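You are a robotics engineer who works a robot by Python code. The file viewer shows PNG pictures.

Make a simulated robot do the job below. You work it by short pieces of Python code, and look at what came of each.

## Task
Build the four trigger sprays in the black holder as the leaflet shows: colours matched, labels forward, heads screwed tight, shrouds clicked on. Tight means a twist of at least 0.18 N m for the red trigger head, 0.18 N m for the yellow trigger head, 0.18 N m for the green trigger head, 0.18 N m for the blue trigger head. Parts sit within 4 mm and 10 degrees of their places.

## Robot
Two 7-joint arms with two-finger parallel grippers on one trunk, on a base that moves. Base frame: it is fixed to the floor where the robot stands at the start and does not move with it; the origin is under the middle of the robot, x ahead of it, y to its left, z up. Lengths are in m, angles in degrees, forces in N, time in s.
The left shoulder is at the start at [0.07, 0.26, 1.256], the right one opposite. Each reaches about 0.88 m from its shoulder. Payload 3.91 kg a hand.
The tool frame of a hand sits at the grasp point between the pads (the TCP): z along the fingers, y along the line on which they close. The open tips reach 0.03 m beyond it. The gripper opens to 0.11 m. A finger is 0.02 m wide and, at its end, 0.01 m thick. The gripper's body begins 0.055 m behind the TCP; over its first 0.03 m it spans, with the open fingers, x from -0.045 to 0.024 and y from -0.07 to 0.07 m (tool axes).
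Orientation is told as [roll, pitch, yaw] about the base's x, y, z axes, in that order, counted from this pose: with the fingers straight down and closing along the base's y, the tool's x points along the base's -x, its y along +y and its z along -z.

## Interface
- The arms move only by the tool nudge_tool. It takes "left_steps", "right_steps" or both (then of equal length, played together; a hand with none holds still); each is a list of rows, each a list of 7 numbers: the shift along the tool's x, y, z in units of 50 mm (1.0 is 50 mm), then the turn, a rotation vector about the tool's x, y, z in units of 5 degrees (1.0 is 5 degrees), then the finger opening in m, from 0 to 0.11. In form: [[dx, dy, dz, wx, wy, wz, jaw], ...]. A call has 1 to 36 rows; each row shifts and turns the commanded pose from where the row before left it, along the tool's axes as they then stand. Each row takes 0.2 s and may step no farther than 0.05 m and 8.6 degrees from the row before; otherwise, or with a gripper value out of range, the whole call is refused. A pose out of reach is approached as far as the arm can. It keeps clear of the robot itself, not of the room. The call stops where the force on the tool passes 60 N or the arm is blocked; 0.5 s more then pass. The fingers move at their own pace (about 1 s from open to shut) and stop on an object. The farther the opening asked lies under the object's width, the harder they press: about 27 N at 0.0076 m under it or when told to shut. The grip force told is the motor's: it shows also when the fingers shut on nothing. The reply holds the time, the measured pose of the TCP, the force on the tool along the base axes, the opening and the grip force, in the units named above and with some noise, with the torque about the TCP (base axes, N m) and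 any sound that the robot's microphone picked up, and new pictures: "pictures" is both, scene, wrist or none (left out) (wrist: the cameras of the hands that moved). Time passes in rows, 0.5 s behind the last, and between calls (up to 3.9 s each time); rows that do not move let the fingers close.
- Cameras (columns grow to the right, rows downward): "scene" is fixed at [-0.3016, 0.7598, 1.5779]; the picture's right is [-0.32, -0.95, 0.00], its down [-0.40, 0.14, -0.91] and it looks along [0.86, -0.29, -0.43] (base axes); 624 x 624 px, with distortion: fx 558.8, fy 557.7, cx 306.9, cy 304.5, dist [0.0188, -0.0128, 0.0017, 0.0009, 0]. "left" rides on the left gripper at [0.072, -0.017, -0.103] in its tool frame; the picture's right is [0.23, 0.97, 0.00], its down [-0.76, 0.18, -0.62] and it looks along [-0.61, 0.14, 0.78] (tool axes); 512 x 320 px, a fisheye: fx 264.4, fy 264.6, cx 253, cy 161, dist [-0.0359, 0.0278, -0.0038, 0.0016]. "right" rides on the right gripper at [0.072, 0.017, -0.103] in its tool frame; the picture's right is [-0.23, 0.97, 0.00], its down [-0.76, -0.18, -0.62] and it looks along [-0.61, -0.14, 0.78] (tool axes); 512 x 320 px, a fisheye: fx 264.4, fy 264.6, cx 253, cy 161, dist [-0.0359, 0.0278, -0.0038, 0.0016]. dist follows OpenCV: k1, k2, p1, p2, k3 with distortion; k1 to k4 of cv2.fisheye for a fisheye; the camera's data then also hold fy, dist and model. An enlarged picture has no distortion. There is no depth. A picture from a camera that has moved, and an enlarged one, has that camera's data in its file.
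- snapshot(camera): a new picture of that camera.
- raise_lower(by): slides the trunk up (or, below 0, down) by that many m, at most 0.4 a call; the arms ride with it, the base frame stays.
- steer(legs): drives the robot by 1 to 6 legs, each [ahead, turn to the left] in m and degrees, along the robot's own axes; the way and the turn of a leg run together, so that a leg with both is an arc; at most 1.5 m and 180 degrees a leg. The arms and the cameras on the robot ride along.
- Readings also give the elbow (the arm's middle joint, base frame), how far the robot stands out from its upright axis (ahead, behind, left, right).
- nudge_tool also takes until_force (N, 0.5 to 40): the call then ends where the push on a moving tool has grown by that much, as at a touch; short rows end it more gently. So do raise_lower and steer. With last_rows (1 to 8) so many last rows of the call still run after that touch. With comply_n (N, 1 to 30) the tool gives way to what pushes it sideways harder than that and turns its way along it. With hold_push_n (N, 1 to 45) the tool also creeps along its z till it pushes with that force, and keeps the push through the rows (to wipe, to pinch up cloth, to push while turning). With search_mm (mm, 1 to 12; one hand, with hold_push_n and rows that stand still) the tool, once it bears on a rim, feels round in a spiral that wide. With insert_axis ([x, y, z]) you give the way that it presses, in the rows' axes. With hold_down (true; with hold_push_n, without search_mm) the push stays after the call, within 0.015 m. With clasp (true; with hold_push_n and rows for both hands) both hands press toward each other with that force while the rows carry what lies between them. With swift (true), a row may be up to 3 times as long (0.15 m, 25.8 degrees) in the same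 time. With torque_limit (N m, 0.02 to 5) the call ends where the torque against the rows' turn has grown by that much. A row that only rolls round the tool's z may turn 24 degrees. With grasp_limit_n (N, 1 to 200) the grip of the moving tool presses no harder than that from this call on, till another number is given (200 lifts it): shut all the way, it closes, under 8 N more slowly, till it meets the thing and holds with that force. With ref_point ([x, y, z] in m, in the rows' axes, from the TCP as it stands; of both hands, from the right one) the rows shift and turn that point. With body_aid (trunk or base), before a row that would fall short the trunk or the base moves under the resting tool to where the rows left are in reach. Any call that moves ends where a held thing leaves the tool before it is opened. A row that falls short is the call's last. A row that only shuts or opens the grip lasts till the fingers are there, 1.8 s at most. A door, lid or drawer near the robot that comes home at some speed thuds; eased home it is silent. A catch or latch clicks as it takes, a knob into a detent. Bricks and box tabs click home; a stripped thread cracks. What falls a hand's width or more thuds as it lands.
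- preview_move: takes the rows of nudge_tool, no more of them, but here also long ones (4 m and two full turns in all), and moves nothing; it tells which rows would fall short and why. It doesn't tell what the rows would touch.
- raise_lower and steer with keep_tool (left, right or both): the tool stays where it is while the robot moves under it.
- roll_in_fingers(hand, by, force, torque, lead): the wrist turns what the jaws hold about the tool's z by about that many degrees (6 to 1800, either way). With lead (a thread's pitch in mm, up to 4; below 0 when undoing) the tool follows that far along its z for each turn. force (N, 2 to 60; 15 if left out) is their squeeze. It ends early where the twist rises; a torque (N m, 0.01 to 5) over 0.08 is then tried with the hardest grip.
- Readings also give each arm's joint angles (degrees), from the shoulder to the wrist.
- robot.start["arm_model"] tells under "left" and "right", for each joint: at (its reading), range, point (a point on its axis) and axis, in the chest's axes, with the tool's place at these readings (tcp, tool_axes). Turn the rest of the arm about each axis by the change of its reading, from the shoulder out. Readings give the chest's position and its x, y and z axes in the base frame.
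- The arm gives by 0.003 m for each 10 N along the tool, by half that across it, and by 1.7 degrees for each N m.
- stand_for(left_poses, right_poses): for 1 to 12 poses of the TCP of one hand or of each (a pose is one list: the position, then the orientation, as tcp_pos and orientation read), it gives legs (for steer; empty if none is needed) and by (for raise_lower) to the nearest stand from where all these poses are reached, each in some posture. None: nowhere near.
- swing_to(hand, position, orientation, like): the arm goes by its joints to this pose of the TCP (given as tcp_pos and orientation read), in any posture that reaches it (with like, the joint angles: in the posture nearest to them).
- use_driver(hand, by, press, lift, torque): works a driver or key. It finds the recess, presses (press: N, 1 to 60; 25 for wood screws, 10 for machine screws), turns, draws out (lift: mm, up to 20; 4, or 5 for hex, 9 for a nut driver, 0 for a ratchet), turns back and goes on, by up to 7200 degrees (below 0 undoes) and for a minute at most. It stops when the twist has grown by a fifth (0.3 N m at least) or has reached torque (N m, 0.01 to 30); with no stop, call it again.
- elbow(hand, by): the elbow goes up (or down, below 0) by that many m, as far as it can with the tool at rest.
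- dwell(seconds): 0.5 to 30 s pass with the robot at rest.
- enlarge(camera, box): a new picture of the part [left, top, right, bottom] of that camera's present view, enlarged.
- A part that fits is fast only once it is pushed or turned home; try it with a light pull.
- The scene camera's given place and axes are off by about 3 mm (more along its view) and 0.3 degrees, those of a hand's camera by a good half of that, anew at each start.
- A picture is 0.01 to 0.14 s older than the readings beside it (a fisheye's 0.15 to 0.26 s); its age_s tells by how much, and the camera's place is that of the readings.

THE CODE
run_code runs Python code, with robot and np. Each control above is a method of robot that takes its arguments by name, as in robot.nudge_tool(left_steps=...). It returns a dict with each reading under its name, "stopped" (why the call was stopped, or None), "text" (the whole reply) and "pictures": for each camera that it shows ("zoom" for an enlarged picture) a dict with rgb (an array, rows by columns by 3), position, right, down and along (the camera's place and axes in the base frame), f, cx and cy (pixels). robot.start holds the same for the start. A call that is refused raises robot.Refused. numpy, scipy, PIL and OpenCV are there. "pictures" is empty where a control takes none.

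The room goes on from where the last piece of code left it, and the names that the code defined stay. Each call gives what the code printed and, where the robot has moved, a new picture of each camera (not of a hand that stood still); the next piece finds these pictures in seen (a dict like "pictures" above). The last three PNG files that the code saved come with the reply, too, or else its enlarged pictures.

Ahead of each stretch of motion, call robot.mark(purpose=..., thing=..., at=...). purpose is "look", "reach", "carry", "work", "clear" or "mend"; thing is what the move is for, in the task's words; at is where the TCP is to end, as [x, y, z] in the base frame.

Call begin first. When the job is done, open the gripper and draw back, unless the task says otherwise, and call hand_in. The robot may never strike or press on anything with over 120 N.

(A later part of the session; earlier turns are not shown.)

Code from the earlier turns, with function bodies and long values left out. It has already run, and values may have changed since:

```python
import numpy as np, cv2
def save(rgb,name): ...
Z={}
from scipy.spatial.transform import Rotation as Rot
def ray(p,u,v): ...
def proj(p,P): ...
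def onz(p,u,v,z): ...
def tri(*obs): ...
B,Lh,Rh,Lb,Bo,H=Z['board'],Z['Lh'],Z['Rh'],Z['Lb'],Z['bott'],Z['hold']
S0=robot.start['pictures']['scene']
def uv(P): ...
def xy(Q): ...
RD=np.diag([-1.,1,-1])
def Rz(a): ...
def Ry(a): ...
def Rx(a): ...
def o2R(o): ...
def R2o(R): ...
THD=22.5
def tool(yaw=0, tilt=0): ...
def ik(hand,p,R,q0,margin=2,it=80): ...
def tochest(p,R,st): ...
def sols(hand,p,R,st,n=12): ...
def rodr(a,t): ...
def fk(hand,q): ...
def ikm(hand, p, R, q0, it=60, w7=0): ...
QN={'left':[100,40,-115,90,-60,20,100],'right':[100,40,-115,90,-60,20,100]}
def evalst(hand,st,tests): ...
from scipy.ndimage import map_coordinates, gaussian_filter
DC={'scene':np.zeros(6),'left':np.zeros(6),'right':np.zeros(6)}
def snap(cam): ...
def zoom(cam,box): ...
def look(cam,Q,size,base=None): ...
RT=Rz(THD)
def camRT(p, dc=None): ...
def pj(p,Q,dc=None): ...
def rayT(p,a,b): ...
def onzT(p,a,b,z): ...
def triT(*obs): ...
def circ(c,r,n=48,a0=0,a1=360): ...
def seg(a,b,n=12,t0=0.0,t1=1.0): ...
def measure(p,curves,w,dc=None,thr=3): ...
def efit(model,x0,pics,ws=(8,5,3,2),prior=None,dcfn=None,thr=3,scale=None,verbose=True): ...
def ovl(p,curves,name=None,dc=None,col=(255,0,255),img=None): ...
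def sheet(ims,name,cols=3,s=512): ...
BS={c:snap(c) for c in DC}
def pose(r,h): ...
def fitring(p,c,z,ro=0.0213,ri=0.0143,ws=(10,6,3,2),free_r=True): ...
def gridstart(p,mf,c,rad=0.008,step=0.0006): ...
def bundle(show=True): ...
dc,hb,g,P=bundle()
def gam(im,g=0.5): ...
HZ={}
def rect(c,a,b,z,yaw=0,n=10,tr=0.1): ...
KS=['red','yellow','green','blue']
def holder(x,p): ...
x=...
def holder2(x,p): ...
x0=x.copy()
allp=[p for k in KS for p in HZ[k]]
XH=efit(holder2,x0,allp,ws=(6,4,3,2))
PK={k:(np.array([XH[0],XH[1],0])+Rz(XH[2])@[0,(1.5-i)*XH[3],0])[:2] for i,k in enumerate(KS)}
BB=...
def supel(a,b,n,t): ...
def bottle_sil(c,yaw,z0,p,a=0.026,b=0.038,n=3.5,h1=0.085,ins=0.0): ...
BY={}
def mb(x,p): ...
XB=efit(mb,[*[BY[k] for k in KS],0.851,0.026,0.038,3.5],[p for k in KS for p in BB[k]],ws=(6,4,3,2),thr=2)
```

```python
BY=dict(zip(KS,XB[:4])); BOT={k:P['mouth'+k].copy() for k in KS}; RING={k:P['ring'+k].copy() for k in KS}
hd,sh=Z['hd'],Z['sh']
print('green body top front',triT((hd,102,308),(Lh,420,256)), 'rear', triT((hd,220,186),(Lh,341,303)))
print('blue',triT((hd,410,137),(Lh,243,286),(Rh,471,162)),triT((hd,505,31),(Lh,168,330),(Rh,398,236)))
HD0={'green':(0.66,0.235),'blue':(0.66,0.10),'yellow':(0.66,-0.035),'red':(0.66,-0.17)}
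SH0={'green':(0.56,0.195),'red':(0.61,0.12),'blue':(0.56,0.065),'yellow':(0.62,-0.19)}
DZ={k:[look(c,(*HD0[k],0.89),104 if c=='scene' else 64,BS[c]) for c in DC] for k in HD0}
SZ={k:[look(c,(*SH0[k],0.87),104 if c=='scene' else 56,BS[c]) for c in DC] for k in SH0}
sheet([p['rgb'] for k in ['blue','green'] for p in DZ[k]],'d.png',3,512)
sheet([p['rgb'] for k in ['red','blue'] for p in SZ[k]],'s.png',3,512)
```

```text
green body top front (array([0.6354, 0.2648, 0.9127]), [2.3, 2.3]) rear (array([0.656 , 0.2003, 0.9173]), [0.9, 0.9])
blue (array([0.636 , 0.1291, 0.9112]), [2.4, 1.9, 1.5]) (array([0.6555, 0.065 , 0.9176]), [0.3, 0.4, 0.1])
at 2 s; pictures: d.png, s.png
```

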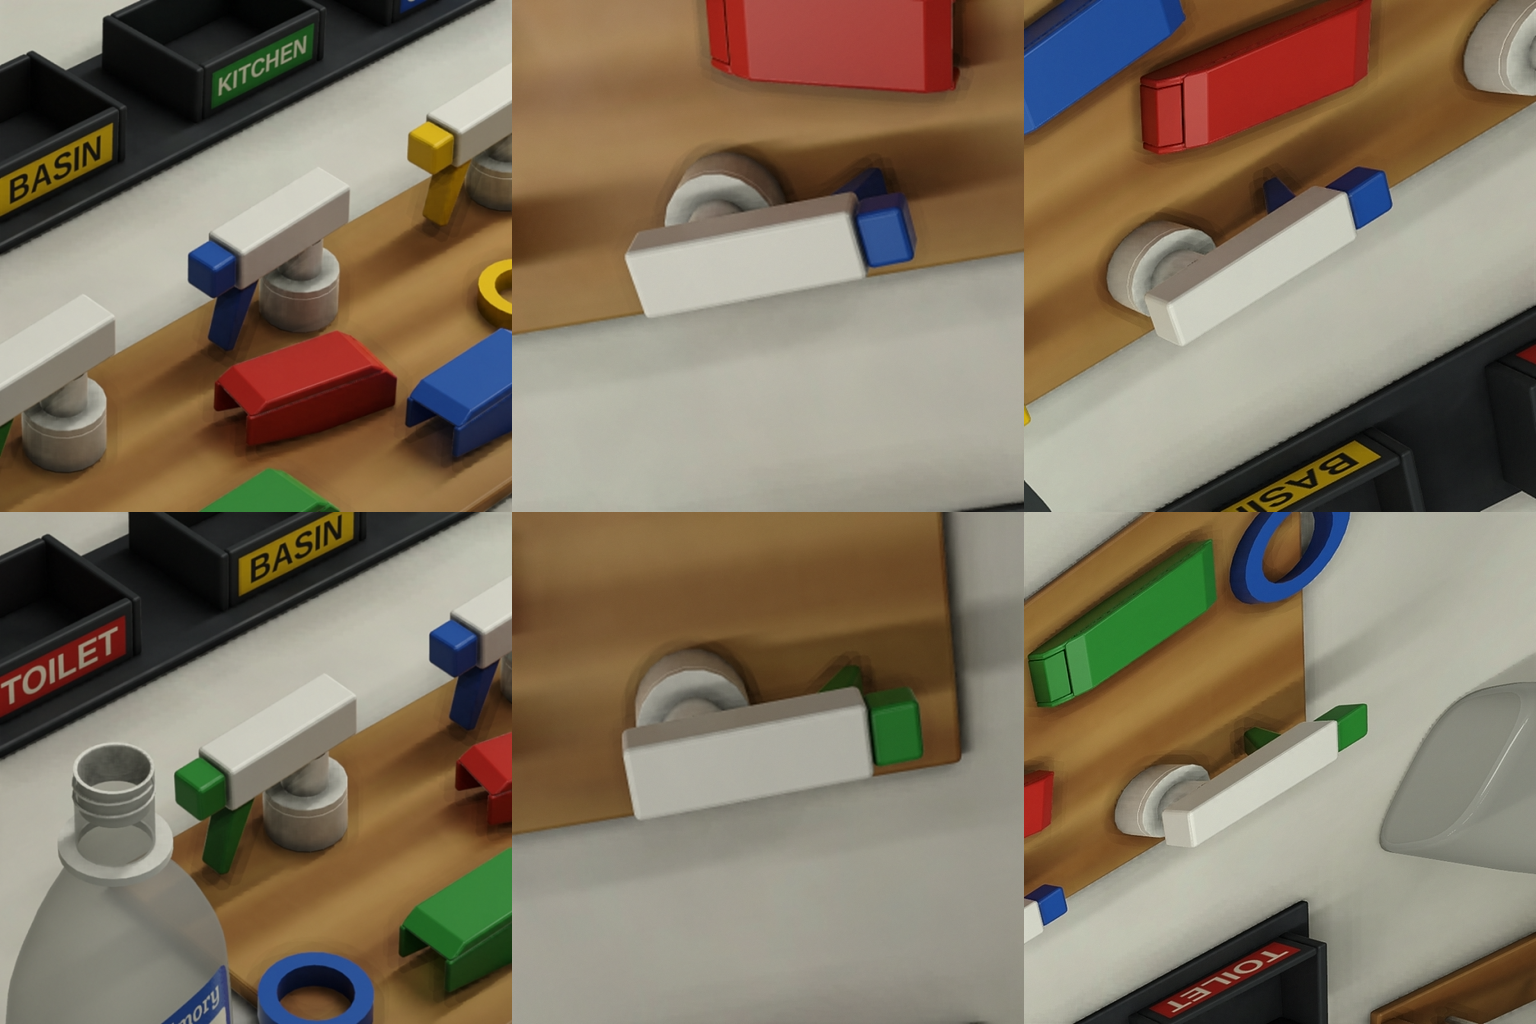

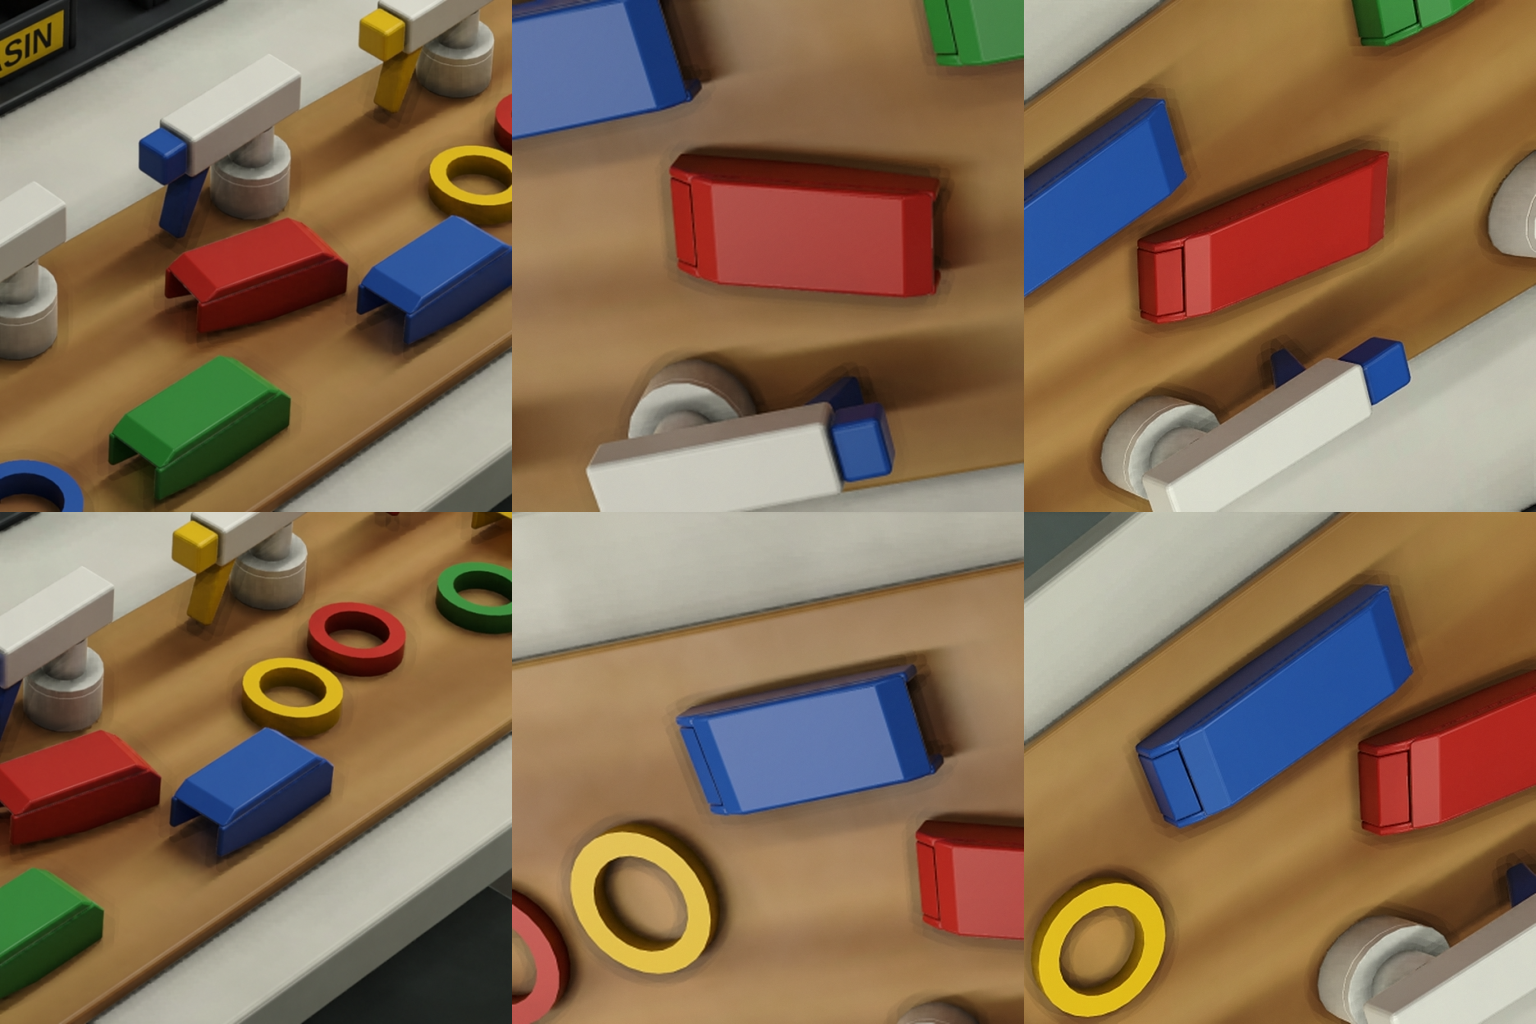

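```python
def box_edges(o,R,lo,hi,p,crease=False,n=8,skip=()):
    cam=R.T@(camRT(p)[0]-o); lo=np.array(lo);hi=np.array(hi); mid=(lo+hi)/2; out=[]
    vis=lambda ax,s:(cam[ax]>hi[ax]) if s>0 else (cam[ax]<lo[ax])
    for ax in range(3):
        a1,a2=[i for i in range(3) if i!=ax]
        for s1 in(-1,1):
            for s2 in(-1,1):
                A=mid.copy();A[a1]=hi[a1] if s1>0 else lo[a1];A[a2]=hi[a2] if s2>0 else lo[a2];B_=A.copy();A[ax]=lo[ax];B_[ax]=hi[ax]
                out.append(((ax,s1,s2),vis(a1,s1),vis(a2,s2),seg(o+R@A,o+R@B_,n*(3 if hi[ax]-lo[ax]>0.04 else 1),.12,.88)))
    return out
def cyl_sil(o,R,r,z0,z1,p,top=True,bottom=True):
    cam=R.T@(camRT(p)[0]-o); az=np.degrees(np.arctan2(cam[1],cam[0])); h=np.degrees(np.arccos(r/np.hypot(cam[0],cam[1])))
    C=[]
    if bottom: C.append(circ((0,0,z0),r,24,az-h+5,az+h-5))
    if top: C.append(circ((0,0,z1),r,24,az-h+5,az+h-5))
    for s in(-1,1):
        a=np.radians(az+s*h); C.append(seg([r*np.cos(a),r*np.sin(a),z0],[r*np.cos(a),r*np.sin(a),z1],6,.15,.85))
    return [c@R.T+o for c in C]
def headR(yaw,pitch=0,roll=0): return Rz(90+yaw)@Ry(pitch)@Rx(roll)   # yaw 0: nozzle to +v
def head_curves(o,R,g,p,key=None):
    xr,xf,w,zb,zt,xn,wn,zn0,zn1,rc,hc=g
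    E=box_edges(o,R,[-xr,-w,zb],[xf,w,zt],p)+box_edges(o,R,[xf,-wn,zn0],[xn,wn,zn1],p,n=5)
    if key is None or key not in p:
        sel=[i for i,e in enumerate(E) if e[1]!=e[2] and not(i>=12 and e[0][0]!=0 and e[0][1]<0)]
        if key: p[key]=sel
    else: sel=p[key]
    return [E[i][3] for i in sel]+cyl_sil(o,R,rc,0,hc,p,top=False)
G0=[0.016,0.048,0.009,0.040,0.060,0.062,0.007,0.043,0.057,0.016,0.02]
for k in DZ:
    for p in DZ[k]: p['k']=k
print(onzT(DZ['blue'][0],300*1.219,330*1.219,0.856), triT((DZ['blue'][0],322*1.219,168*1.219),(DZ['blue'][1],137,317),(DZ['blue'][2],158,346)),triT((DZ['blue'][0],210*1.219,237*1.219),(DZ['blue'][1],355,276),(DZ['blue'][2],331,236)))
print('nozzle',triT((DZ['blue'][0],188*1.219,254*1.219),(DZ['blue'][1],401,260),(DZ['blue'][2],367,209)))
print('trigger tip',triT((DZ['blue'][0],221*1.219,347*1.219),(DZ['blue'][1],368,170)))
def mh(x,p): return head_curves(np.array([x[0],x[1],x[2]]),headR(x[3],x[4]),x[5:],p,'_sel')
x0=[0.6465,0.081,0.856,0,0,*G0]
sheet([ovl(p,mh(np.array(x0),p)) for p in DZ['blue']],'d.png',3,512)
```

```text
[0.6382 0.0913 0.856 ] (array([0.6561, 0.0652, 0.9177]), [1.5, 1.1, 0.5]) (array([0.6567, 0.1302, 0.9121]), [0.6, 0.6, 0.2])
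nozzle (array([0.6554, 0.1439, 0.9105]), [0.3, 0.2, 0.2])
trigger tip (array([0.6443, 0.1318, 0.8637]), [0.9, 0.9])
at 2 s; pictures: d.png
```

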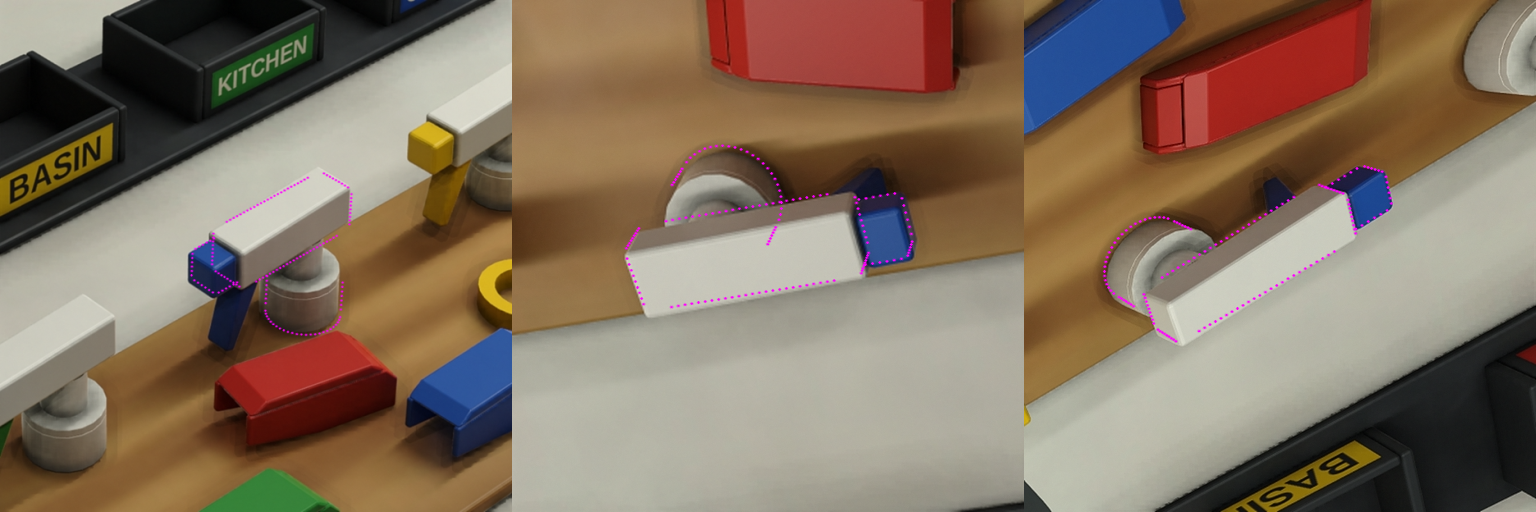

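```python
x0=np.array([0.6475,0.081,0.856,0,0,0.016,0.048,0.0095,0.041,0.060,0.062,0.007,0.043,0.057,0.0158,0.02])
x=efit(mh,x0,DZ['blue'],ws=(7,5,3,2),prior=lambda x:np.array([(x[15]-0.02)*1e3,(x[2]-0.856)*1e3]),thr=2); print(x)
xb=x.copy()
HD={}
for k,v0 in [('green',0.2167),('blue',0.081),('yellow',-0.0547),('red',-0.1904)]:
    m=lambda y,p:mh(np.r_[y,xb[5:]],p)
    y0=xb[:5].copy(); y0[1]+=v0-0.081
    for p in DZ[k]: p.pop('_sel',None); m(y0,p)
    ps=DZ[k] if k in('green','blue') else ([DZ[k][0],DZ[k][2]] if k=='red' else DZ[k])
    HD[k]=efit(m,y0,ps,ws=(7,5,3,2),thr=2); print(k,HD[k])
sheet([ovl(p,mh(np.r_[HD[k],xb[5:]],p)) for k in ['blue','yellow','red'] for p in DZ[k]],'d.png',3,512)
```

```text
n [136, 129, 140] rms 0.57
[0.6478 0.0812 0.8574 0.1681 3.5153 0.0199 0.0455 0.0093 0.0402 0.0588 0.0594 0.0074 0.0424 0.0574 0.0161 0.02  ]
n [137, 145, 140] rms 0.64
green [0.6477 0.2167 0.8575 0.1217 3.8191]
n [136, 130, 140] rms 0.56
blue [0.6478 0.0812 0.8574 0.1732 3.5188]
n [136, 72, 132] rms 0.65
yellow [ 0.6479 -0.0546  0.8575  0.1591  3.6586]
n [131, 143] rms 0.59
red [ 0.6481 -0.1905  0.8575 -0.0475  3.7523]
at 2 s; pictures: d.png
```

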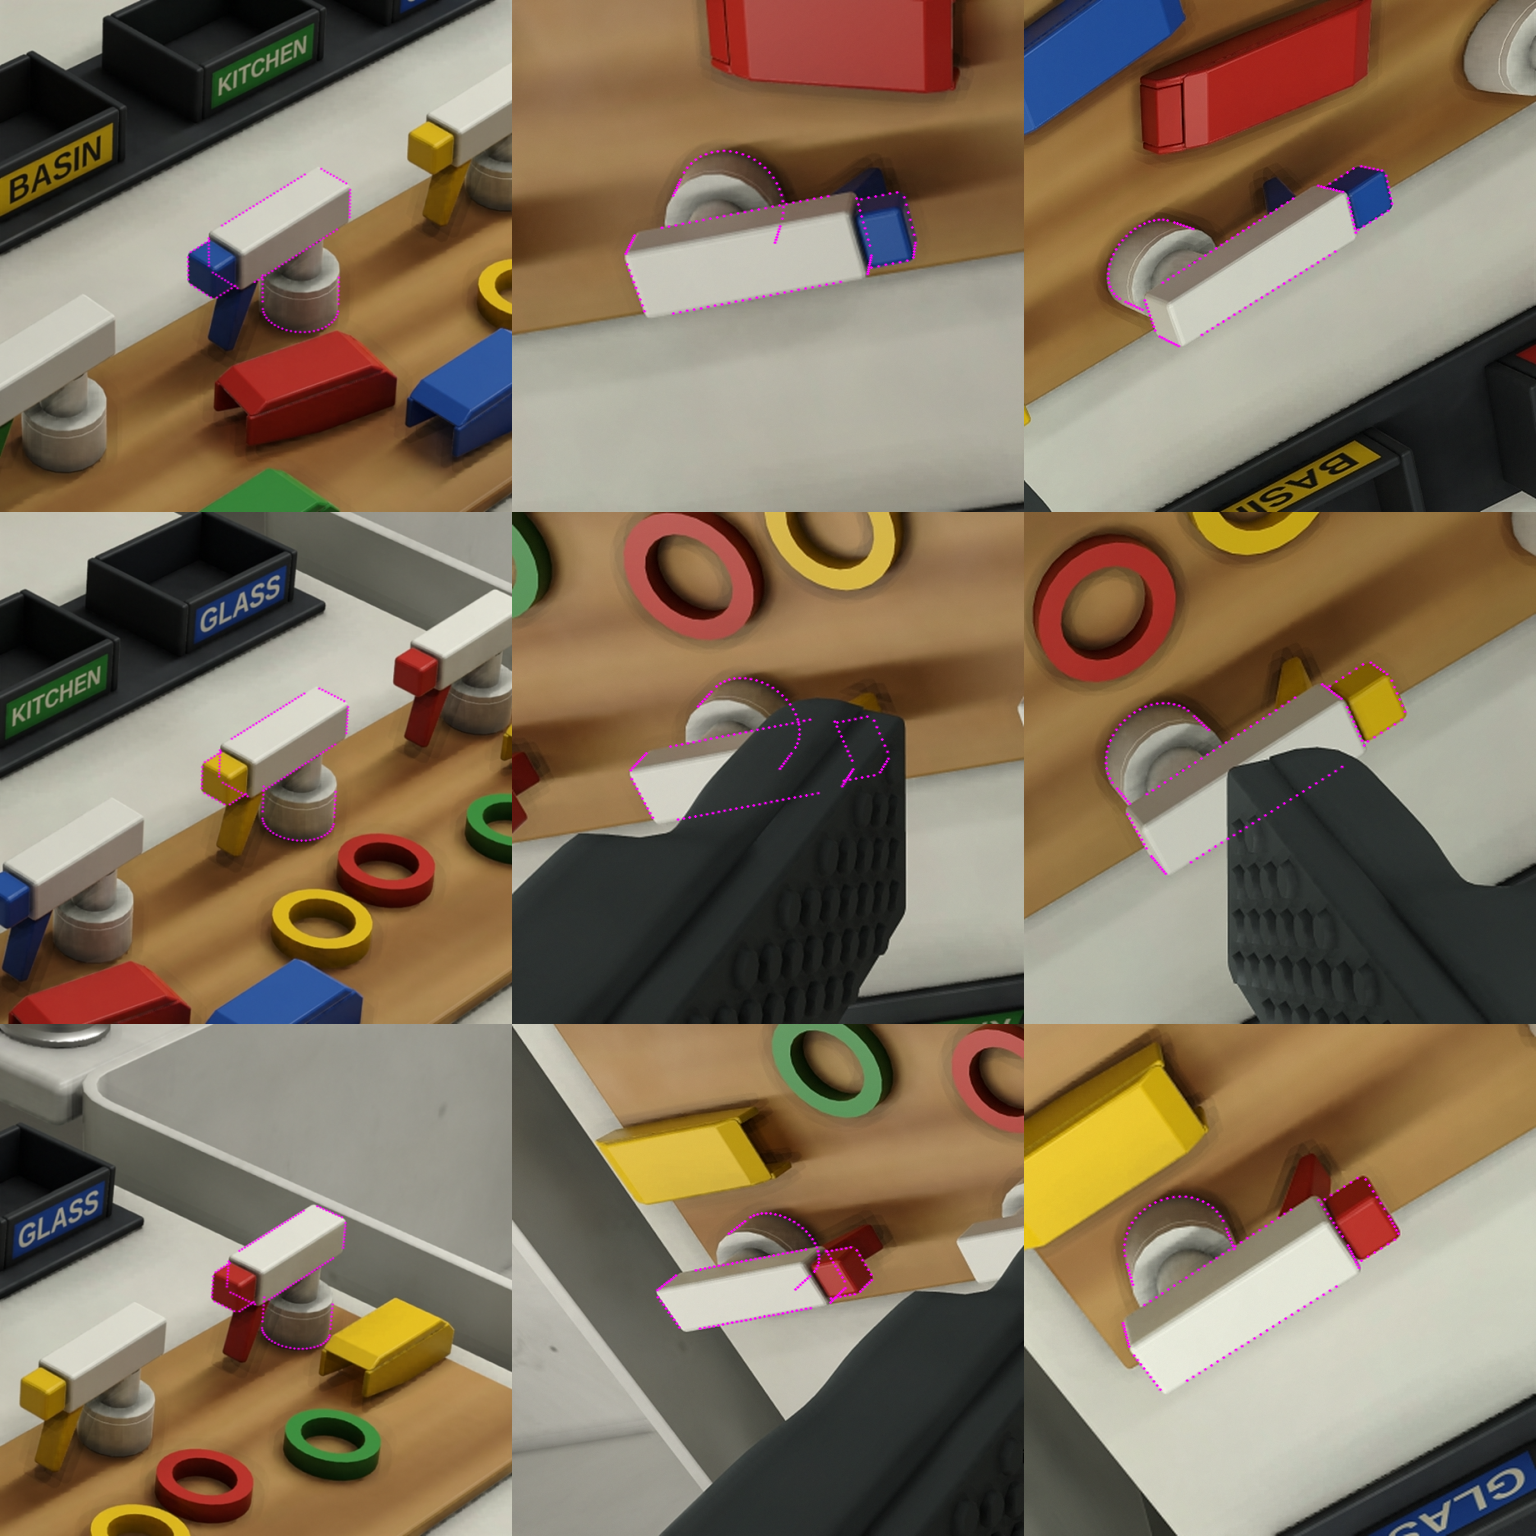

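```python
GH=xb[5:].copy()
print('leaflet',triT((Z['Ls'],411,512),(Z['Ls'],411,512))[1] if 0 else '')
S0['cam']='scene'
def rayF(p,a,b):
    o,d=ray(p,a,b); return uv(o),uv(d)
for a in [(234,66),(272,228),(0,71)]:
    o,d=rayF(S0,*a); print(a,o+d*(0.191-o[1])/d[1])
def boxpts(lo,hi,s=0.012):
    g=[np.linspace(lo[i],hi[i],max(2,int((hi[i]-lo[i])/s)+2)) for i in range(3)]
    G=np.array(np.meshgrid(*g,indexing='ij')).reshape(3,-1).T
    return G[(np.isclose(G,lo)|np.isclose(G,hi)).any(1)]
def cylpts(r,z0,z1,n=20):
    a=np.linspace(0,2*np.pi,n,endpoint=False); return np.array([[r*np.cos(t),r*np.sin(t),z] for t in a for z in np.linspace(z0,z1,max(2,int(abs(z1-z0)/0.015)+2))])
def handpts(hand,gap):
    sy=-1 if hand=='left' else 1
    F=np.vstack([boxpts([-.01,gap/2,0],[.01,gap/2+.01,.03],.006),boxpts([-.01,gap/2,-.055],[.01,gap/2+.018,0],.01)]); F=np.vstack([F,F*[1,-1,1]])
    Rc=np.array([[0.23*-sy,0.97,0],[-.76,-0.18*sy,-.62],[-.61,-0.14*sy,.78]]).T
    cam=boxpts([-.016,-.016,-.03],[.016,.016,.003],.016)@Rc.T+[0.072,0.017*sy,-0.103]
    return F,np.vstack([boxpts([-.045,-.07,-.105],[.024,.07,-.055]),cylpts(.037,-.105,-.138),cylpts(.031,-.138,-.165),cam,[[0.06,0.014*sy,-0.138]]])
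def frame(ax):
    e=np.cross(ax,[0.3,0.5,0.81]); e/=np.linalg.norm(e); return np.array([e,np.cross(ax,e),ax]).T
CY6=cylpts(.039,-.037,.037); CY5=cylpts(.042,-.04,.04); CY4=cylpts(.06,-.06,.06)
def armpts(hand,q,st):
    t,R,Pj,A=fk(hand,q); fa=Pj[4]-Pj[3]; L=np.linalg.norm(fa); ua=Pj[3]-Pj[1]; L2=np.linalg.norm(ua)
    X=np.vstack([CY6@frame(A[5]).T+Pj[5],CY5@frame(A[4]).T+Pj[4],CY4@frame(A[3]).T+Pj[3],cylpts(.045,0,L,12)@frame(fa/L).T+Pj[3],cylpts(.055,0.1,L2,12)@frame(ua/L2).T+Pj[1]])
    return (X@Rz(st[2]).T+[st[0],st[1],st[3]])@RT
def sdbox(X,lo,hi):
    d=np.maximum(np.array(lo)-X,X-np.array(hi)); return np.linalg.norm(np.maximum(d,0),axis=1)+np.minimum(d.max(1),0)
def sdshelf(X):
    d1=sdbox(X,[0.822,0.180,1.238],[1.02,0.62,1.257])
    Y=(X-[0.828,0,1.25])@Ry(LEAN); d2=sdbox(Y,[0,0.188,0],[0.15,0.612,0.31])
    return np.minimum(np.minimum(d1,d2),1.005-X[:,0])
```

```text
leaflet 
(234, 66) [0.9254 0.191  1.5389]
(272, 228) [0.8261 0.191  1.2576]
(0, 71) [2.4411 0.191  1.4807]
at 2 s; pictures: none, as the robot has not moved
```

```python
LEAN=19
def toolT(yaw=0,tilt=0): return Rz(yaw)@Ry(-tilt)@RD
def stT(u,v,h,z):
    b=xy((u,v,0)); return (b[0],b[1],THD+h,z)
def solveT(hand,Q,R,st,q0=None,it=40):
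    pc,Rc=tochest(xy(Q),RT@R,st); return ikm(hand,pc,Rc,QN[hand] if q0 is None else q0,it)
def clear(hand,Q,R,q,st,gap=0.04):
    F,Hn=handpts(hand,gap); X=np.vstack([F,Hn])@R.T+Q
    return sdshelf(X).min(),sdshelf(armpts(hand,q,st)).min()
def at(Gp,yaw,tilt,d=0.02):
    R=toolT(yaw,tilt); return np.array(Gp)-R[:,2]*d,R
hard={'shroud40':((0.8146,0.245,1.08),-90,-40),'shroud40hi':((0.8146,0.245,1.11),-90,-40),'shroud35':((0.8146,0.235,1.10),-90,-35),'shroud45hi':((0.8146,0.245,1.11),-90,-45),
'strokeR':((0.8146,0.237,1.085),-135,-25),'strokeL':((0.8146,0.237,1.085),-45,25),'stroke0':((0.8146,0.237,1.11),0,25),'blue':((0.815,-0.17,1.075),-90,0),'bluehi':((0.815,-0.17,1.12),-90,0),'yel hi':((0.815,0.10,1.12),-90,0),'yel hi2':((0.815,0.10,1.12),-200,0),
'redb':((0.794,0.496,1.02),-15,35),'tube':((0.905,0.507,1.045),-10,70),'tubeup':((0.84,0.507,1.21),-10,90),'tubered':((0.785,0.237,1.225),-25,78),'shr y':((0.62,-0.19,0.87),-90,0)}
for s in [(0.139,-0.057,-22.5,1.40),(0.11,-0.12,-22.5,1.40),(0.10,-0.15,-35,1.41),(0.15,0.0,-40,1.41)]:
    st=stT(*s); print(s)
    for k,(Gp,yw,tl) in hard.items():
        Q,R=at(Gp,yw,tl); q,e,m=solveT('left',Q,R,st)
        print(f'  {k:11s} e={e:.3f} m={m:5.1f}',np.round(q),np.round(clear('left',Q,R,q,st),3))
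```

```text
(0.139, -0.057, -22.5, 1.4)
  shroud40    e=0.000 m=  0.5 [ 101.   30. -142.   76.  -83.    4.   64.] [0.009 0.018]
  shroud40hi  e=0.000 m= -0.6 [ 106.   30. -144.   79.  -85.    6.   64.] [0.001 0.023]
  shroud35    e=0.000 m=  1.7 [ 106.   33. -142.   80.  -82.    6.   63.] [0.    0.018]
  shroud45hi  e=0.000 m= -2.5 [ 104.   27. -146.   77.  -86.    6.   64.] [0.006 0.032]
  strokeR     e=0.000 m= 10.9 [ 107.   54. -129.  101.  -73.  -18.   23.] [-0.007  0.03 ]
  strokeL     e=0.000 m= 31.2 [  92.   78. -104.   98.  -53.   -0.   87.] [0.018 0.021]
  stroke0     e=0.000 m= 19.4 [ 104.   72. -114.  108.  -65.  -20.  145.] [0.016 0.056]
  blue        e=0.000 m= 19.2 [  97.    2. -127.   48.  -65.   29.   74.] [0.12  0.142]
  bluehi      e=0.000 m= 18.3 [ 102.    2. -129.   52.  -66.   33.   75.] [0.12  0.143]
  yel hi      e=0.000 m= 16.5 [ 109.   42. -127.   87.  -68.   16.   65.] [0.009 0.042]
  yel hi2     e=0.000 m= 16.5 [ 109.   42. -127.   87.  -68.   16.  -45.] [0.008 0.042]
  redb        e=0.000 m= 40.7 [  67.   95. -106.   80.  -16.    9.   91.] [0.1   0.104]
  tube        e=0.000 m= 43.9 [  39.   78. -101.   54.   40.    6.  112.] [0.082 0.112]
  tubeup      e=0.000 m= 11.3 [ 138.  123. -136.   87.   -2.   13.   66.] [0.018 0.147]
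  tubered     e=0.000 m= 16.5 [  71.  101. -108.  128.   26.  -21.   75.] [0.015 0.179]
  shr y       e=0.000 m= 23.9 [  73.    3. -115.   72.  -60.   -9.   93.] [0.315 0.183]
(0.11, -0.12, -22.5, 1.4)
  shroud40    e=0.000 m=  0.8 [  99.   36. -140.   66.  -83.   -1.   51.] [0.009 0.02 ]
  shroud40hi  e=0.000 m= -0.6 [ 103.   37. -142.   69.  -85.    1.   51.] [0.001 0.028]
  shroud35    e=0.000 m=  1.6 [ 103.   38. -140.   70.  -82.    2.   50.] [0.    0.023]
  shroud45hi  e=0.000 m= -2.4 [ 101.   33. -144.   67.  -86.    0.   52.] [0.006 0.034]
  strokeR     e=0.000 m= 12.7 [ 105.   61. -124.   92.  -71.  -18.    7.] [-0.007  0.022]
  strokeL     e=0.000 m= 30.7 [  92.   79. -105.   85.  -53.    8.   75.] [0.018 0.019]
  stroke0     e=0.000 m= 21.9 [ 100.   77. -109.   98.  -62.  -16.  130.] [0.016 0.054]
  blue        e=0.000 m= 18.9 [  97.   10. -127.   51.  -65.   27.   68.] [0.12 0.14]
  bluehi      e=0.000 m= 17.8 [ 102.   10. -128.   54.  -66.   31.   69.] [0.12 0.14]
  yel hi      e=0.000 m= 14.6 [ 109.   46. -128.   78.  -69.   18.   53.] [0.009 0.045]
  yel hi2     e=0.000 m= 14.6 [ 109.   46. -128.   78.  -69.   18.  -57.] [0.008 0.045]
  redb        e=0.000 m= 43.0 [  62.   89. -104.   59.  -14.   24.   89.] [0.1   0.104]
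  tube        e=0.000 m= 20.4 [ 25.  65. -45.  22.   7.  39.  82.] [0.082 0.118]
  tubeup      e=0.000 m= 11.4 [ 152.  120. -136.   67.  -15.   24.   58.] [0.018 0.147]
  tubered     e=0.000 m= 27.8 [  77.  104. -109.  116.   20.   -8.   81.] [0.015 0.18 ]
  shr y       e=0.000 m= 25.5 [  74.   13. -116.   79.  -59.  -10.   90.] [0.315 0.192]
(0.1, -0.15, -35, 1.41)
  shroud40    e=0.000 m= -0.6 [ 102.   61. -138.   74.  -85.  -11.   49.] [0.009 0.02 ]
  shroud40hi  e=0.000 m= -3.3 [ 108.   62. -142.   76.  -87.  -10.   49.] [0.001 0.028]
  shroud35    e=0.000 m= -1.4 [ 108.   64. -139.   77.  -85.   -9.   47.] [0.    0.023]
  shroud45hi  e=0.000 m= -4.3 [ 106.   58. -143.   75.  -88.  -11.   52.] [0.006 0.035]
  strokeR     e=0.000 m=  8.5 [  97.   87. -110.   94.  -75.  -26.   -4.] [-0.007  0.02 ]
  strokeL     e=0.000 m= 33.0 [ 83.  99. -99.  83. -51.  13.  68.] [0.018 0.019]
  stroke0     e=0.000 m= 25.5 [ 82. 100. -92.  98. -59. -14. 121.] [0.016 0.053]
  blue        e=0.000 m= 19.1 [ 100.   37. -124.   75.  -65.   15.   74.] [0.12  0.142]
  bluehi      e=0.000 m= 17.2 [ 106.   37. -126.   77.  -67.   18.   75.] [0.12  0.143]
  yel hi      e=0.000 m=  7.6 [ 115.   71. -128.   84.  -76.    9.   47.] [0.009 0.048]
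  yel hi2     e=0.000 m=  7.6 [ 115.   71. -128.   84.  -76.    9.  -63.] [0.008 0.048]
  redb        e=0.000 m= -7.3 [ 127.  105. -154.   36.  -33.   36.   65.] [0.1   0.105]
  tube        e=0.036 m=-40.4 [ 182.  113. -187.    5.   -3.   54.   71.] [0.082 0.11 ]
  tubeup      e=0.000 m= 22.6 [ 134.  124. -114.   50.  -19.   39.   55.] [0.018 0.146]
  tubered     e=0.000 m= 19.3 [  95.  128. -118.  111.    8.    5.   77.] [0.015 0.179]
  shr y       e=0.000 m= 27.8 [  70.   34. -113.   94.  -56.  -18.   93.] [0.315 0.167]
(0.15, 0.0, -40, 1.41)
  shroud40    e=0.000 m= -2.6 [ 106.   53. -145.   96.  -87.   -1.   79.] [0.009 0.017]
  shroud40hi  e=0.000 m= -4.5 [ 112.   53. -148.   98.  -89.    1.   79.] [0.001 0.02 ]
  shroud35    e=0.000 m= -2.6 [ 112.   55. -145.   99.  -87.   -0.   78.] [0.    0.015]
  shroud45hi  e=0.000 m= -5.5 [ 109.   49. -149.   96.  -89.    2.   80.] [0.006 0.03 ]
  strokeR     e=0.000 m=  0.4 [ 113.   77. -133.  116.  -84.  -25.   35.] [-0.007  0.034]
  strokeL     e=0.000 m= 31.3 [ 81. 103. -99. 113. -48.  -6.  91.] [0.018 0.021]
  stroke0     e=0.000 m= 14.2 [ 74.  96. -84. 123. -70. -27. 153.] [0.016 0.058]
  blue        e=0.000 m= 20.3 [  99.   26. -124.   73.  -64.   16.   89.] [0.12  0.135]
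  bluehi      e=0.000 m= 19.0 [ 105.   26. -126.   75.  -65.   20.   90.] [0.12  0.143]
  yel hi      e=0.000 m= 10.3 [ 115.   66. -128.  104.  -74.    6.   76.] [0.009 0.044]
  yel hi2     e=0.000 m= 10.3 [ 115.   66. -128.  104.  -74.    6.  -34.] [0.008 0.044]
  redb        e=0.000 m= 22.0 [  96.  125. -125.   90.  -26.    3.   80.] [0.1   0.108]
  tube        e=0.000 m= 11.6 [ 135.  135. -130.   72.  -16.   12.   55.] [0.082 0.112]
  tubeup      e=0.000 m= 10.8 [ 101.  136. -131.   94.   30.   12.   79.] [0.018 0.149]
  tubered     e=0.000 m=  7.1 [  89.  127. -131.  137.   28.  -20.   64.] [0.015 0.177]
  shr y       e=0.000 m= 26.1 [  72.   17. -115.   83.  -58.  -14.  106.] [0.315 0.148]
at 2 s; pictures: none, as the robot has not moved
```

```python
def ev(hand,s,tests):
    st=stT(*s); print(hand,s)
    for k,(Gp,yw,tl) in tests.items():
        Q,R=at(Gp,yw,tl); q,e,m=solveT(hand,Q,R,st)
        print(f'  {k:11s} e={e:.3f} m={m:5.1f}',np.round(q),np.round(clear(hand,Q,R,q,st),3))
tL={'redb':((0.794,0.496,1.02),-20,30),'redP':((0.8146,0.237,1.07),-12,30),'yelb':((0.74,0.366,1.02),-140,0),'yelb hi':((0.74,0.366,1.08),-140,0),'yelP':((0.815,0.101,1.07),-22,0),
'greenb':((0.613,0.504,1.02),-115,0),'greenP':((0.815,-0.034,1.07),-26,0),'greenb15':((0.613,0.504,1.02),-115,15),'greenP15':((0.815,-0.034,1.07),-26,15),
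'blueb':((0.5485,0.392,1.02),-30,30),'blueP':((0.815,-0.17,1.07),-40,30),'bluePlo':((0.815,-0.17,1.015),-40,30),
'ring b':((0.569,0.285,0.86),-20,30),'ring g':((0.576,-0.118,0.86),-60,20),'ring r':((0.594,-0.048,0.86),-80,25),'ring y':((0.586,0.006,0.86),-80,15),
'tube':((0.905,0.507,1.045),0,70),'tubeup':((0.84,0.507,1.21),0,90),'tubeup4':((0.84,0.363,1.21),0,90),'tubered':((0.785,0.237,1.225),-10,78),'tubeyel':((0.815,0.10,1.225),-20,70),'tubeblue':((0.815,-0.17,1.225),-40,70),'tubebluelo':((0.815,-0.17,1.05),-40,70)}
tR={'blue':((0.815,-0.17,1.07),90,0),'bluehi':((0.815,-0.17,1.12),90,0),'yel':((0.815,0.10,1.07),90,0),'yel hi':((0.815,0.10,1.12),90,0),'yel hi2':((0.815,0.10,1.12),-90,0),
'redS0':((0.8146,0.237,1.08),70,35),'redS1':((0.8146,0.237,1.08),-20,35),'redS2':((0.8146,0.237,1.115),0,35),'shroud':((0.8146,0.25,1.08),90,42),'shroudhi':((0.8146,0.25,1.11),90,42),
'head g':((0.648,0.217,0.91),90,0),'head r':((0.648,-0.19,0.91),90,35),'head rB':((0.648,-0.17,0.91),0,35),'shr y':((0.62,-0.19,0.87),90,0),'shr g':((0.56,0.195,0.87),90,0),'shr r':((0.61,0.12,0.87),80,42)}
for z in (1.30,1.38):
    ev('left',(0.155,-0.03,-2.5,z),tL); ev('right',(0.155,-0.03,25,z),tR)
```

```text
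left (0.155, -0.03, -2.5, 1.3)
  redb        e=0.000 m= 34.0 [  95.   67. -105.   78.  -50.    7.   86.] [0.091 0.085]
  redP        e=0.000 m= 27.9 [ 106.   42. -112.  100.  -56.  -12.  136.] [0.04  0.059]
  yelb        e=0.000 m= 16.0 [ 109.   43. -127.   84.  -68.   16.   -8.] [0.061 0.029]
  yelb hi     e=0.000 m= 13.2 [ 118.   42. -130.   85.  -71.   22.   -8.] [0.018 0.035]
  yelP        e=0.000 m= 18.1 [ 109.    5. -129.   61.  -66.   34.  127.] [0.043 0.031]
  greenb      e=0.000 m=  7.2 [ 119.   70. -129.   99.  -77.    7.    3.] [0.164 0.158]
  greenP      e=0.000 m=  6.2 [ 106.  -17. -141.   40.  -61.   51.  130.] [0.119 0.139]
  greenb15    e=0.000 m=  7.4 [ 116.   68. -131.   84.  -77.   26.   -9.] [0.16 0.14]
  greenP15    e=0.000 m= 22.4 [ 107.   -1. -118.   68.  -59.   15.  139.] [0.138 0.148]
  blueb       e=0.000 m=  8.5 [ 88.  96. -96. 135. -54. -11.  97.] [0.271 0.313]
  blueP       e=0.000 m= 15.0 [  99.   -8. -106.   62.  -54.   -1.  126.] [0.144 0.164]
  bluePlo     e=0.000 m= 15.1 [  92.   -8. -103.   59.  -54.   -7.  121.] [0.144 0.159]
  ring b      e=0.000 m= 15.8 [  55.   70. -100.  128.  -23.  -46.   98.] [0.352 0.327]
  ring g      e=0.000 m= 23.0 [  77.   -0. -109.   99.  -56.  -29.  125.] [0.36  0.151]
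  ring r      e=0.000 m= 37.4 [  74.   18. -106.  105.  -47.  -22.   89.] [0.332 0.155]
  ring y      e=0.000 m= 30.9 [  80.   17. -112.  108.  -53.  -19.   97.] [0.317 0.148]
  tube        e=0.000 m= 50.4 [ 72.  66. -97.  77.   4. -14.  93.] [0.087 0.119]
  tubeup      e=0.000 m= 44.2 [ 80.  81. -98. 100.  19. -21.  85.] [0.018 0.153]
  tubeup4     e=0.000 m= 29.5 [ 76.  70. -96. 114.  27. -45.  73.] [0.018 0.153]
  tubered     e=0.000 m= 13.7 [ 92.  64. -93. 130. -20. -57. 108.] [0.021 0.199]
  tubeyel     e=0.000 m= 23.8 [102.  42. -97. 120. -41. -49. 132.] [0.04  0.154]
  tubeblue    e=0.000 m= 34.0 [ 96.  11. -92.  96. -31. -40. 117.] [0.161 0.147]
  tubebluelo  e=0.000 m= 34.2 [ 73.  11. -96.  89.  -2. -42.  85.] [0.161 0.151]
right (0.155, -0.03, 25, 1.3)
  blue        e=0.000 m= 14.0 [ 118.   45. -129.   94.  -70.   18.   71.] [0.12  0.142]
  bluehi      e=0.000 m= 11.8 [ 125.   43. -132.   94.  -72.   24.   70.] [0.12  0.141]
  yel         e=0.000 m= 18.1 [ 109.    5. -129.   61.  -66.   34.   82.] [0.045 0.044]
  yel hi      e=0.000 m= 15.6 [ 115.    4. -131.   60.  -67.   40.   81.] [0.035 0.054]
  yel hi2     e=0.000 m= 15.6 [ 115.    4. -131.   60.  -67.   40.  261.] [-0.011  0.054]
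  redS0       e=0.000 m= 37.4 [  98.   15. -104.   73.  -47.    2.  108.] [0.019 0.021]
  redS1       e=0.000 m= -8.2 [ 100.  -31. -155.   27.  -71.   31.  197.] [0.034 0.078]
  redS2       e=0.000 m=  9.1 [ 109.  -14. -124.   55.  -71.    2.  185.] [0.032 0.091]
  shroud      e=0.000 m= 39.4 [  94.   16. -102.   66.  -39.   16.   84.] [0.019 0.019]
  shroudhi    e=0.000 m= 39.5 [  98.   17. -103.   67.  -40.   18.   86.] [-0.002  0.018]
  head g      e=0.000 m= 13.6 [  91.   -9. -119.   66.  -63.   13.  103.] [0.202 0.147]
  head r      e=0.000 m= 22.7 [  67.   81. -101.  121.  -32.   -1.   55.] [0.287 0.299]
  head rB     e=0.000 m=-12.6 [  88.    5. -160.  142.  -94.  -63.  278.] [0.343 0.228]
  shr y       e=0.000 m= 17.9 [  85.   53. -120.  126.  -63.  -22.   93.] [0.315 0.258]
  shr g       e=0.000 m= 14.1 [  86.   -9. -117.   82.  -63.    0.  117.] [0.295 0.202]
  shr r       e=0.000 m= 31.2 [ 61.  35. -99. 113. -24. -36.  80.] [0.313 0.258]
left (0.155, -0.03, -2.5, 1.38)
  redb        e=0.000 m= 43.5 [  82.   65. -102.   73.  -40.    6.   84.] [0.091 0.086]
  redP        e=0.000 m= 32.2 [  93.   43. -107.   97.  -52.  -20.  130.] [0.04  0.058]
  yelb        e=0.000 m= 19.9 [  97.   43. -122.   80.  -64.   10.  -10.] [0.061 0.03 ]
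  yelb hi     e=0.000 m= 16.9 [ 106.   43. -126.   83.  -67.   14.   -8.] [0.018 0.035]
  yelP        e=0.000 m= 19.6 [ 100.    5. -126.   58.  -64.   26.  126.] [0.043 0.03 ]
  greenb      e=0.000 m= 15.3 [ 100.   70. -120.   95.  -69.    2.    1.] [0.164 0.159]
  greenP      e=0.000 m=  5.6 [  97.  -17. -140.   35.  -59.   45.  129.] [0.119 0.139]
  greenb15    e=0.000 m= 15.4 [  99.   67. -123.   80.  -69.   22.  -10.] [0.16 0.14]
  greenP15    e=0.000 m= 22.5 [  97.   -0. -115.   64.  -59.    7.  135.] [0.138 0.147]
  blueb       e=0.000 m= 15.3 [  71.   92. -102.  129.  -33.  -18.   85.] [0.271 0.314]
  blueP       e=0.000 m= 15.0 [  88.   -8. -102.   58.  -53.  -10.  118.] [0.144 0.17 ]
  bluePlo     e=0.000 m= 14.3 [ 80.  -9. -99.  52. -50. -14. 109.] [0.144 0.178]
  ring b      e=0.000 m= 28.2 [  44.   64. -100.  116.   -6.  -42.   84.] [0.352 0.345]
  ring g      e=0.000 m= 25.3 [  61.    2. -104.   88.  -52.  -35.  106.] [0.36  0.177]
  ring r      e=0.000 m= 40.1 [  62.   17. -104.   93.  -42.  -24.   74.] [0.332 0.178]
  ring y      e=0.000 m= 33.7 [  67.   18. -109.   97.  -50.  -24.   83.] [0.317 0.165]
  tube        e=0.000 m= 50.6 [ 62.  59. -96.  67.  14. -10.  92.] [0.087 0.119]
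  tubeup      e=0.000 m= 48.9 [ 67.  76. -98.  94.  33. -19.  82.] [0.018 0.153]
  tubeup4     e=0.000 m= 35.6 [ 63.  65. -94. 108.  42. -39.  65.] [0.018 0.153]
  tubered     e=0.000 m= 16.9 [ 71.  63. -93. 127.  18. -56.  74.] [0.021 0.196]
  tubeyel     e=0.000 m= 25.1 [ 85.  44. -94. 119. -21. -55. 108.] [0.04  0.158]
  tubeblue    e=0.000 m= 34.7 [ 85.  12. -93.  95. -19. -44. 103.] [0.161 0.157]
  tubebluelo  e=0.000 m= 32.1 [ 63.   9. -98.  80.   9. -36.  75.] [0.161 0.168]
right (0.155, -0.03, 25, 1.38)
  blue        e=0.000 m= 17.5 [ 106.   46. -125.   92.  -67.   10.   70.] [0.12  0.141]
  bluehi      e=0.000 m= 15.2 [ 114.   45. -128.   94.  -69.   15.   71.] [0.12  0.142]
  yel         e=0.000 m= 19.7 [ 100.    6. -126.   58.  -64.   26.   80.] [0.045 0.043]
  yel hi      e=0.000 m= 18.9 [ 106.    6. -128.   60.  -65.   31.   82.] [0.035 0.054]
  yel hi2     e=0.000 m= 18.8 [ 106.    6. -128.   60.  -65.   31.  262.] [-0.011  0.054]
  redS0       e=0.000 m= 37.4 [  89.   14. -102.   70.  -43.   -4.  101.] [0.019 0.021]
  redS1       e=0.000 m=-18.5 [  88.  -33. -166.   21.  -65.   33.  202.] [0.034 0.081]
  redS2       e=0.000 m= 10.0 [  98.  -13. -119.   52.  -71.  -10.  182.] [0.032 0.092]
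  shroud      e=0.000 m= 38.1 [  86.   15. -102.   61.  -36.   14.   78.] [0.019 0.018]
  shroudhi    e=0.000 m= 38.8 [  89.   16. -102.   64.  -37.   14.   80.] [-0.002  0.019]
  head g      e=0.000 m= 11.4 [  79.  -12. -117.   52.  -64.    6.   93.] [0.202 0.143]
  head r      e=0.000 m= 33.0 [  54.   74. -101.  111.  -21.   -1.   47.] [0.287 0.298]
  head rB     e=0.000 m= -1.2 [  77.   19. -148.  126.  -85.  -68.  248.] [0.343 0.255]
  shr y       e=0.000 m= 26.9 [  68.   52. -113.  114.  -57.  -28.   82.] [0.315 0.266]
  shr g       e=0.000 m= 13.6 [  73.   -9. -115.   69.  -64.   -8.  105.] [0.295 0.205]
  shr r       e=0.000 m= 43.3 [  51.   33. -100.  101.  -13.  -31.   67.] [0.313 0.284]
at 2 s; pictures: none, as the robot has not moved
```

```python
LAST=dict(robot.start)
def upd(r,show=('left','right'),quiet=False):
    global LAST
    LAST.update({k:v for k,v in r.items() if k not in('pictures','text')})
    if quiet: return r
    print('t',r.get('time_s'),'stopped:',r['stopped'])
    for h in show:
        if h+'_tcp_pos' in r:
            t,R=pose(r,h); e=Rot.from_matrix(R@RD.T).as_euler('xyz',degrees=True)
            print(' ',h,t,'rpy',e.round(1),'gap',r[h+'_finger_gap'],'grip',r[h+'_gripper_force'],'F',uv(r.get(h+'_mean force',r[h+'_contact_force'])).round(1),'T',uv(r[h+'_torque']).round(2),'q',np.round(r[h+'_joint angles']))
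    std=('time_s','left_','right_','trunk travel','robot x','stands out','chest ')
    for l in r['text'].split('\n'):
        if l.strip() and not l.startswith(std): print('  >',l)
    return r
def mark(pu,th,Q): robot.mark(purpose=pu,thing=th,at=[round(float(a),4) for a in xy(Q)])
Qb,Rb=at((*BOT['blue'][:2],1.023),-30,30,0.021)
mark('reach','blue bottle',Qb)
r=upd(robot.steer(legs=[[0.16,20]]))
r=upd(robot.raise_lower(by=0.10))
print(r['robot x, y, heading'],r['chest position'],r['stands out'],uv(r['chest position']))
```

```text
t 4.2 stopped: None
  left [0.5844 0.3752 1.3093] rpy [ 0.   0.  -2.6] gap 0.11 grip 0.0 F [-0.1 -1.   0.4] T [-0.   -0.03  0.01] q [-10. 146.  19. 105. -71.  53. 130.]
  right [ 0.6109 -0.0026  1.2878] rpy [ 0.   0.  -2.6] gap 0.1099 grip 0.1 F [-0.1 -0.4 -0.1] T [-0.03  0.   -0.02] q [ 137.  -10. -102.   74.  -84.   50.  172.]
t 6.0 stopped: None
  left [0.5881 0.3752 1.4083] rpy [-0.1  0.1 -2.6] gap 0.11 grip 0.0 F [-0.5 -0.3 -0.1] T [-0.01  0.   -0.01] q [-10. 146.  19. 105. -71.  53. 130.]
  right [ 0.6117 -0.0014  1.3863] rpy [-0.1  0.1 -2.4] gap 0.1099 grip 0.2 F [ 0.2  0.5 -0.1] T [-0.01 -0.01 -0.01] q [ 137.  -10. -102.   74.  -84.   50.  172.]
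[0.1569, 0.025, 19.9] [0.1564, 0.0276, 1.3577] [0.503, 0.284, 0.542, 0.326] [ 0.1551 -0.0344  1.3577]
at 6 s; pictures: scene, right, left
```

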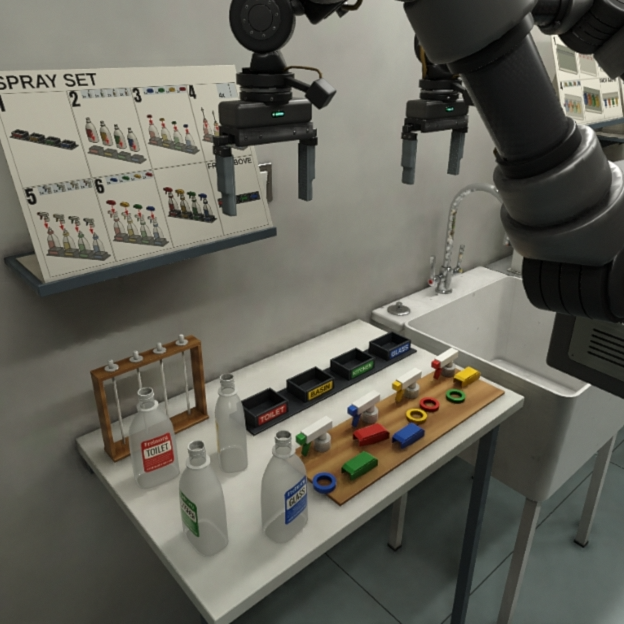

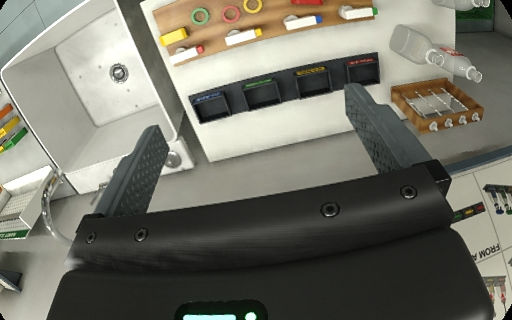

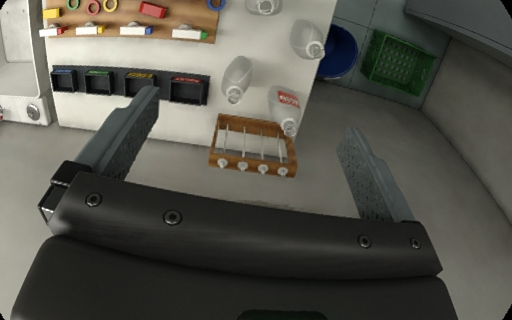

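```python
BS={c:snap(c) for c in DC}
r1=dict(LAST)
for h in ('left','right'):
    t,R=pose(LAST,h); d0={h:np.zeros(6)}; o,Rc=camRT(BS[h],d0); print(h,R.T@(o-t),(R.T@Rc).round(4).tolist())
def fitmouth(p,c,z,rad=0.005):
    m=lambda x,p:[circ((x[0],x[1],z),0.0125),circ((x[0],x[1],z),0.0112),circ((x[0],x[1],z-0.0279),0.018)]
    c=gridstart(p,lambda c:m(c,p),c,rad); x=efit(m,list(c),[p],ws=(3,2,2),verbose=False); return x,m(x,p)
ims=[];NEW=[]
for h,ks in [('left',['yellow','green','red']),('right',['yellow','red'])]:
    for k in ks:
        p=look(h,BOT[k]-[0,0,0.012],44,BS[h]); x,C=fitmouth(p,BOT[k][:2],BOT[k][2]); print(h,'mouth',k,(x-BOT[k][:2])*1000); ims.append(ovl(p,C)); NEW.append(('mouth'+k,p,*pj(p,[*x,BOT[k][2]])[0]))
for h,ks in [('left',['red','yellow']),('right',['green','red','yellow'])]:
    for k in ks:
        p=look(h,RING[k],44,BS[h]); x,C=fitring(p,RING[k][:2],RING[k][2],0.021,0.014); print(h,'ring',k,(x[:2]-RING[k][:2])*1000); ims.append(ovl(p,C)); NEW.append(('ring'+k,p,*pj(p,[*x[:2],RING[k][2]])[0]))
sheet(ims,'b.png',5,320)
Z['rackL']=look('left',(0.905,0.435,0.98),100,BS['left']); Z['rackR']=look('right',(0.905,0.435,0.98),100,BS['right'])
sheet([Z['rackL']['rgb'],Z['rackR']['rgb']],'rack.png',2,512)
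```

```text
left [ 0.0745 -0.0177 -0.1028] [[0.2269, -0.7609, -0.6079], [0.9739, 0.178, 0.1408], [0.0011, -0.624, 0.7814]]
right [ 0.0733  0.0166 -0.105 ] [[-0.2298, -0.7597, -0.6083], [0.9732, -0.1805, -0.1423], [-0.0017, -0.6247, 0.7808]]
left mouth yellow [ 0.6695 -1.3205]
left mouth green [ 1.0419 -1.5156]
left mouth red [ 0.586  -1.7287]
right mouth yellow [0.99   1.0113]
right mouth red [1.249  1.0637]
left ring red [ 0.7746 -1.382 ]
left ring yellow [ 0.9388 -1.4149]
right ring green [0.3925 0.2877]
right ring red [0.39   0.3692]
right ring yellow [0.5579 0.4723]
at 6 s; pictures: b.png, rack.png
```

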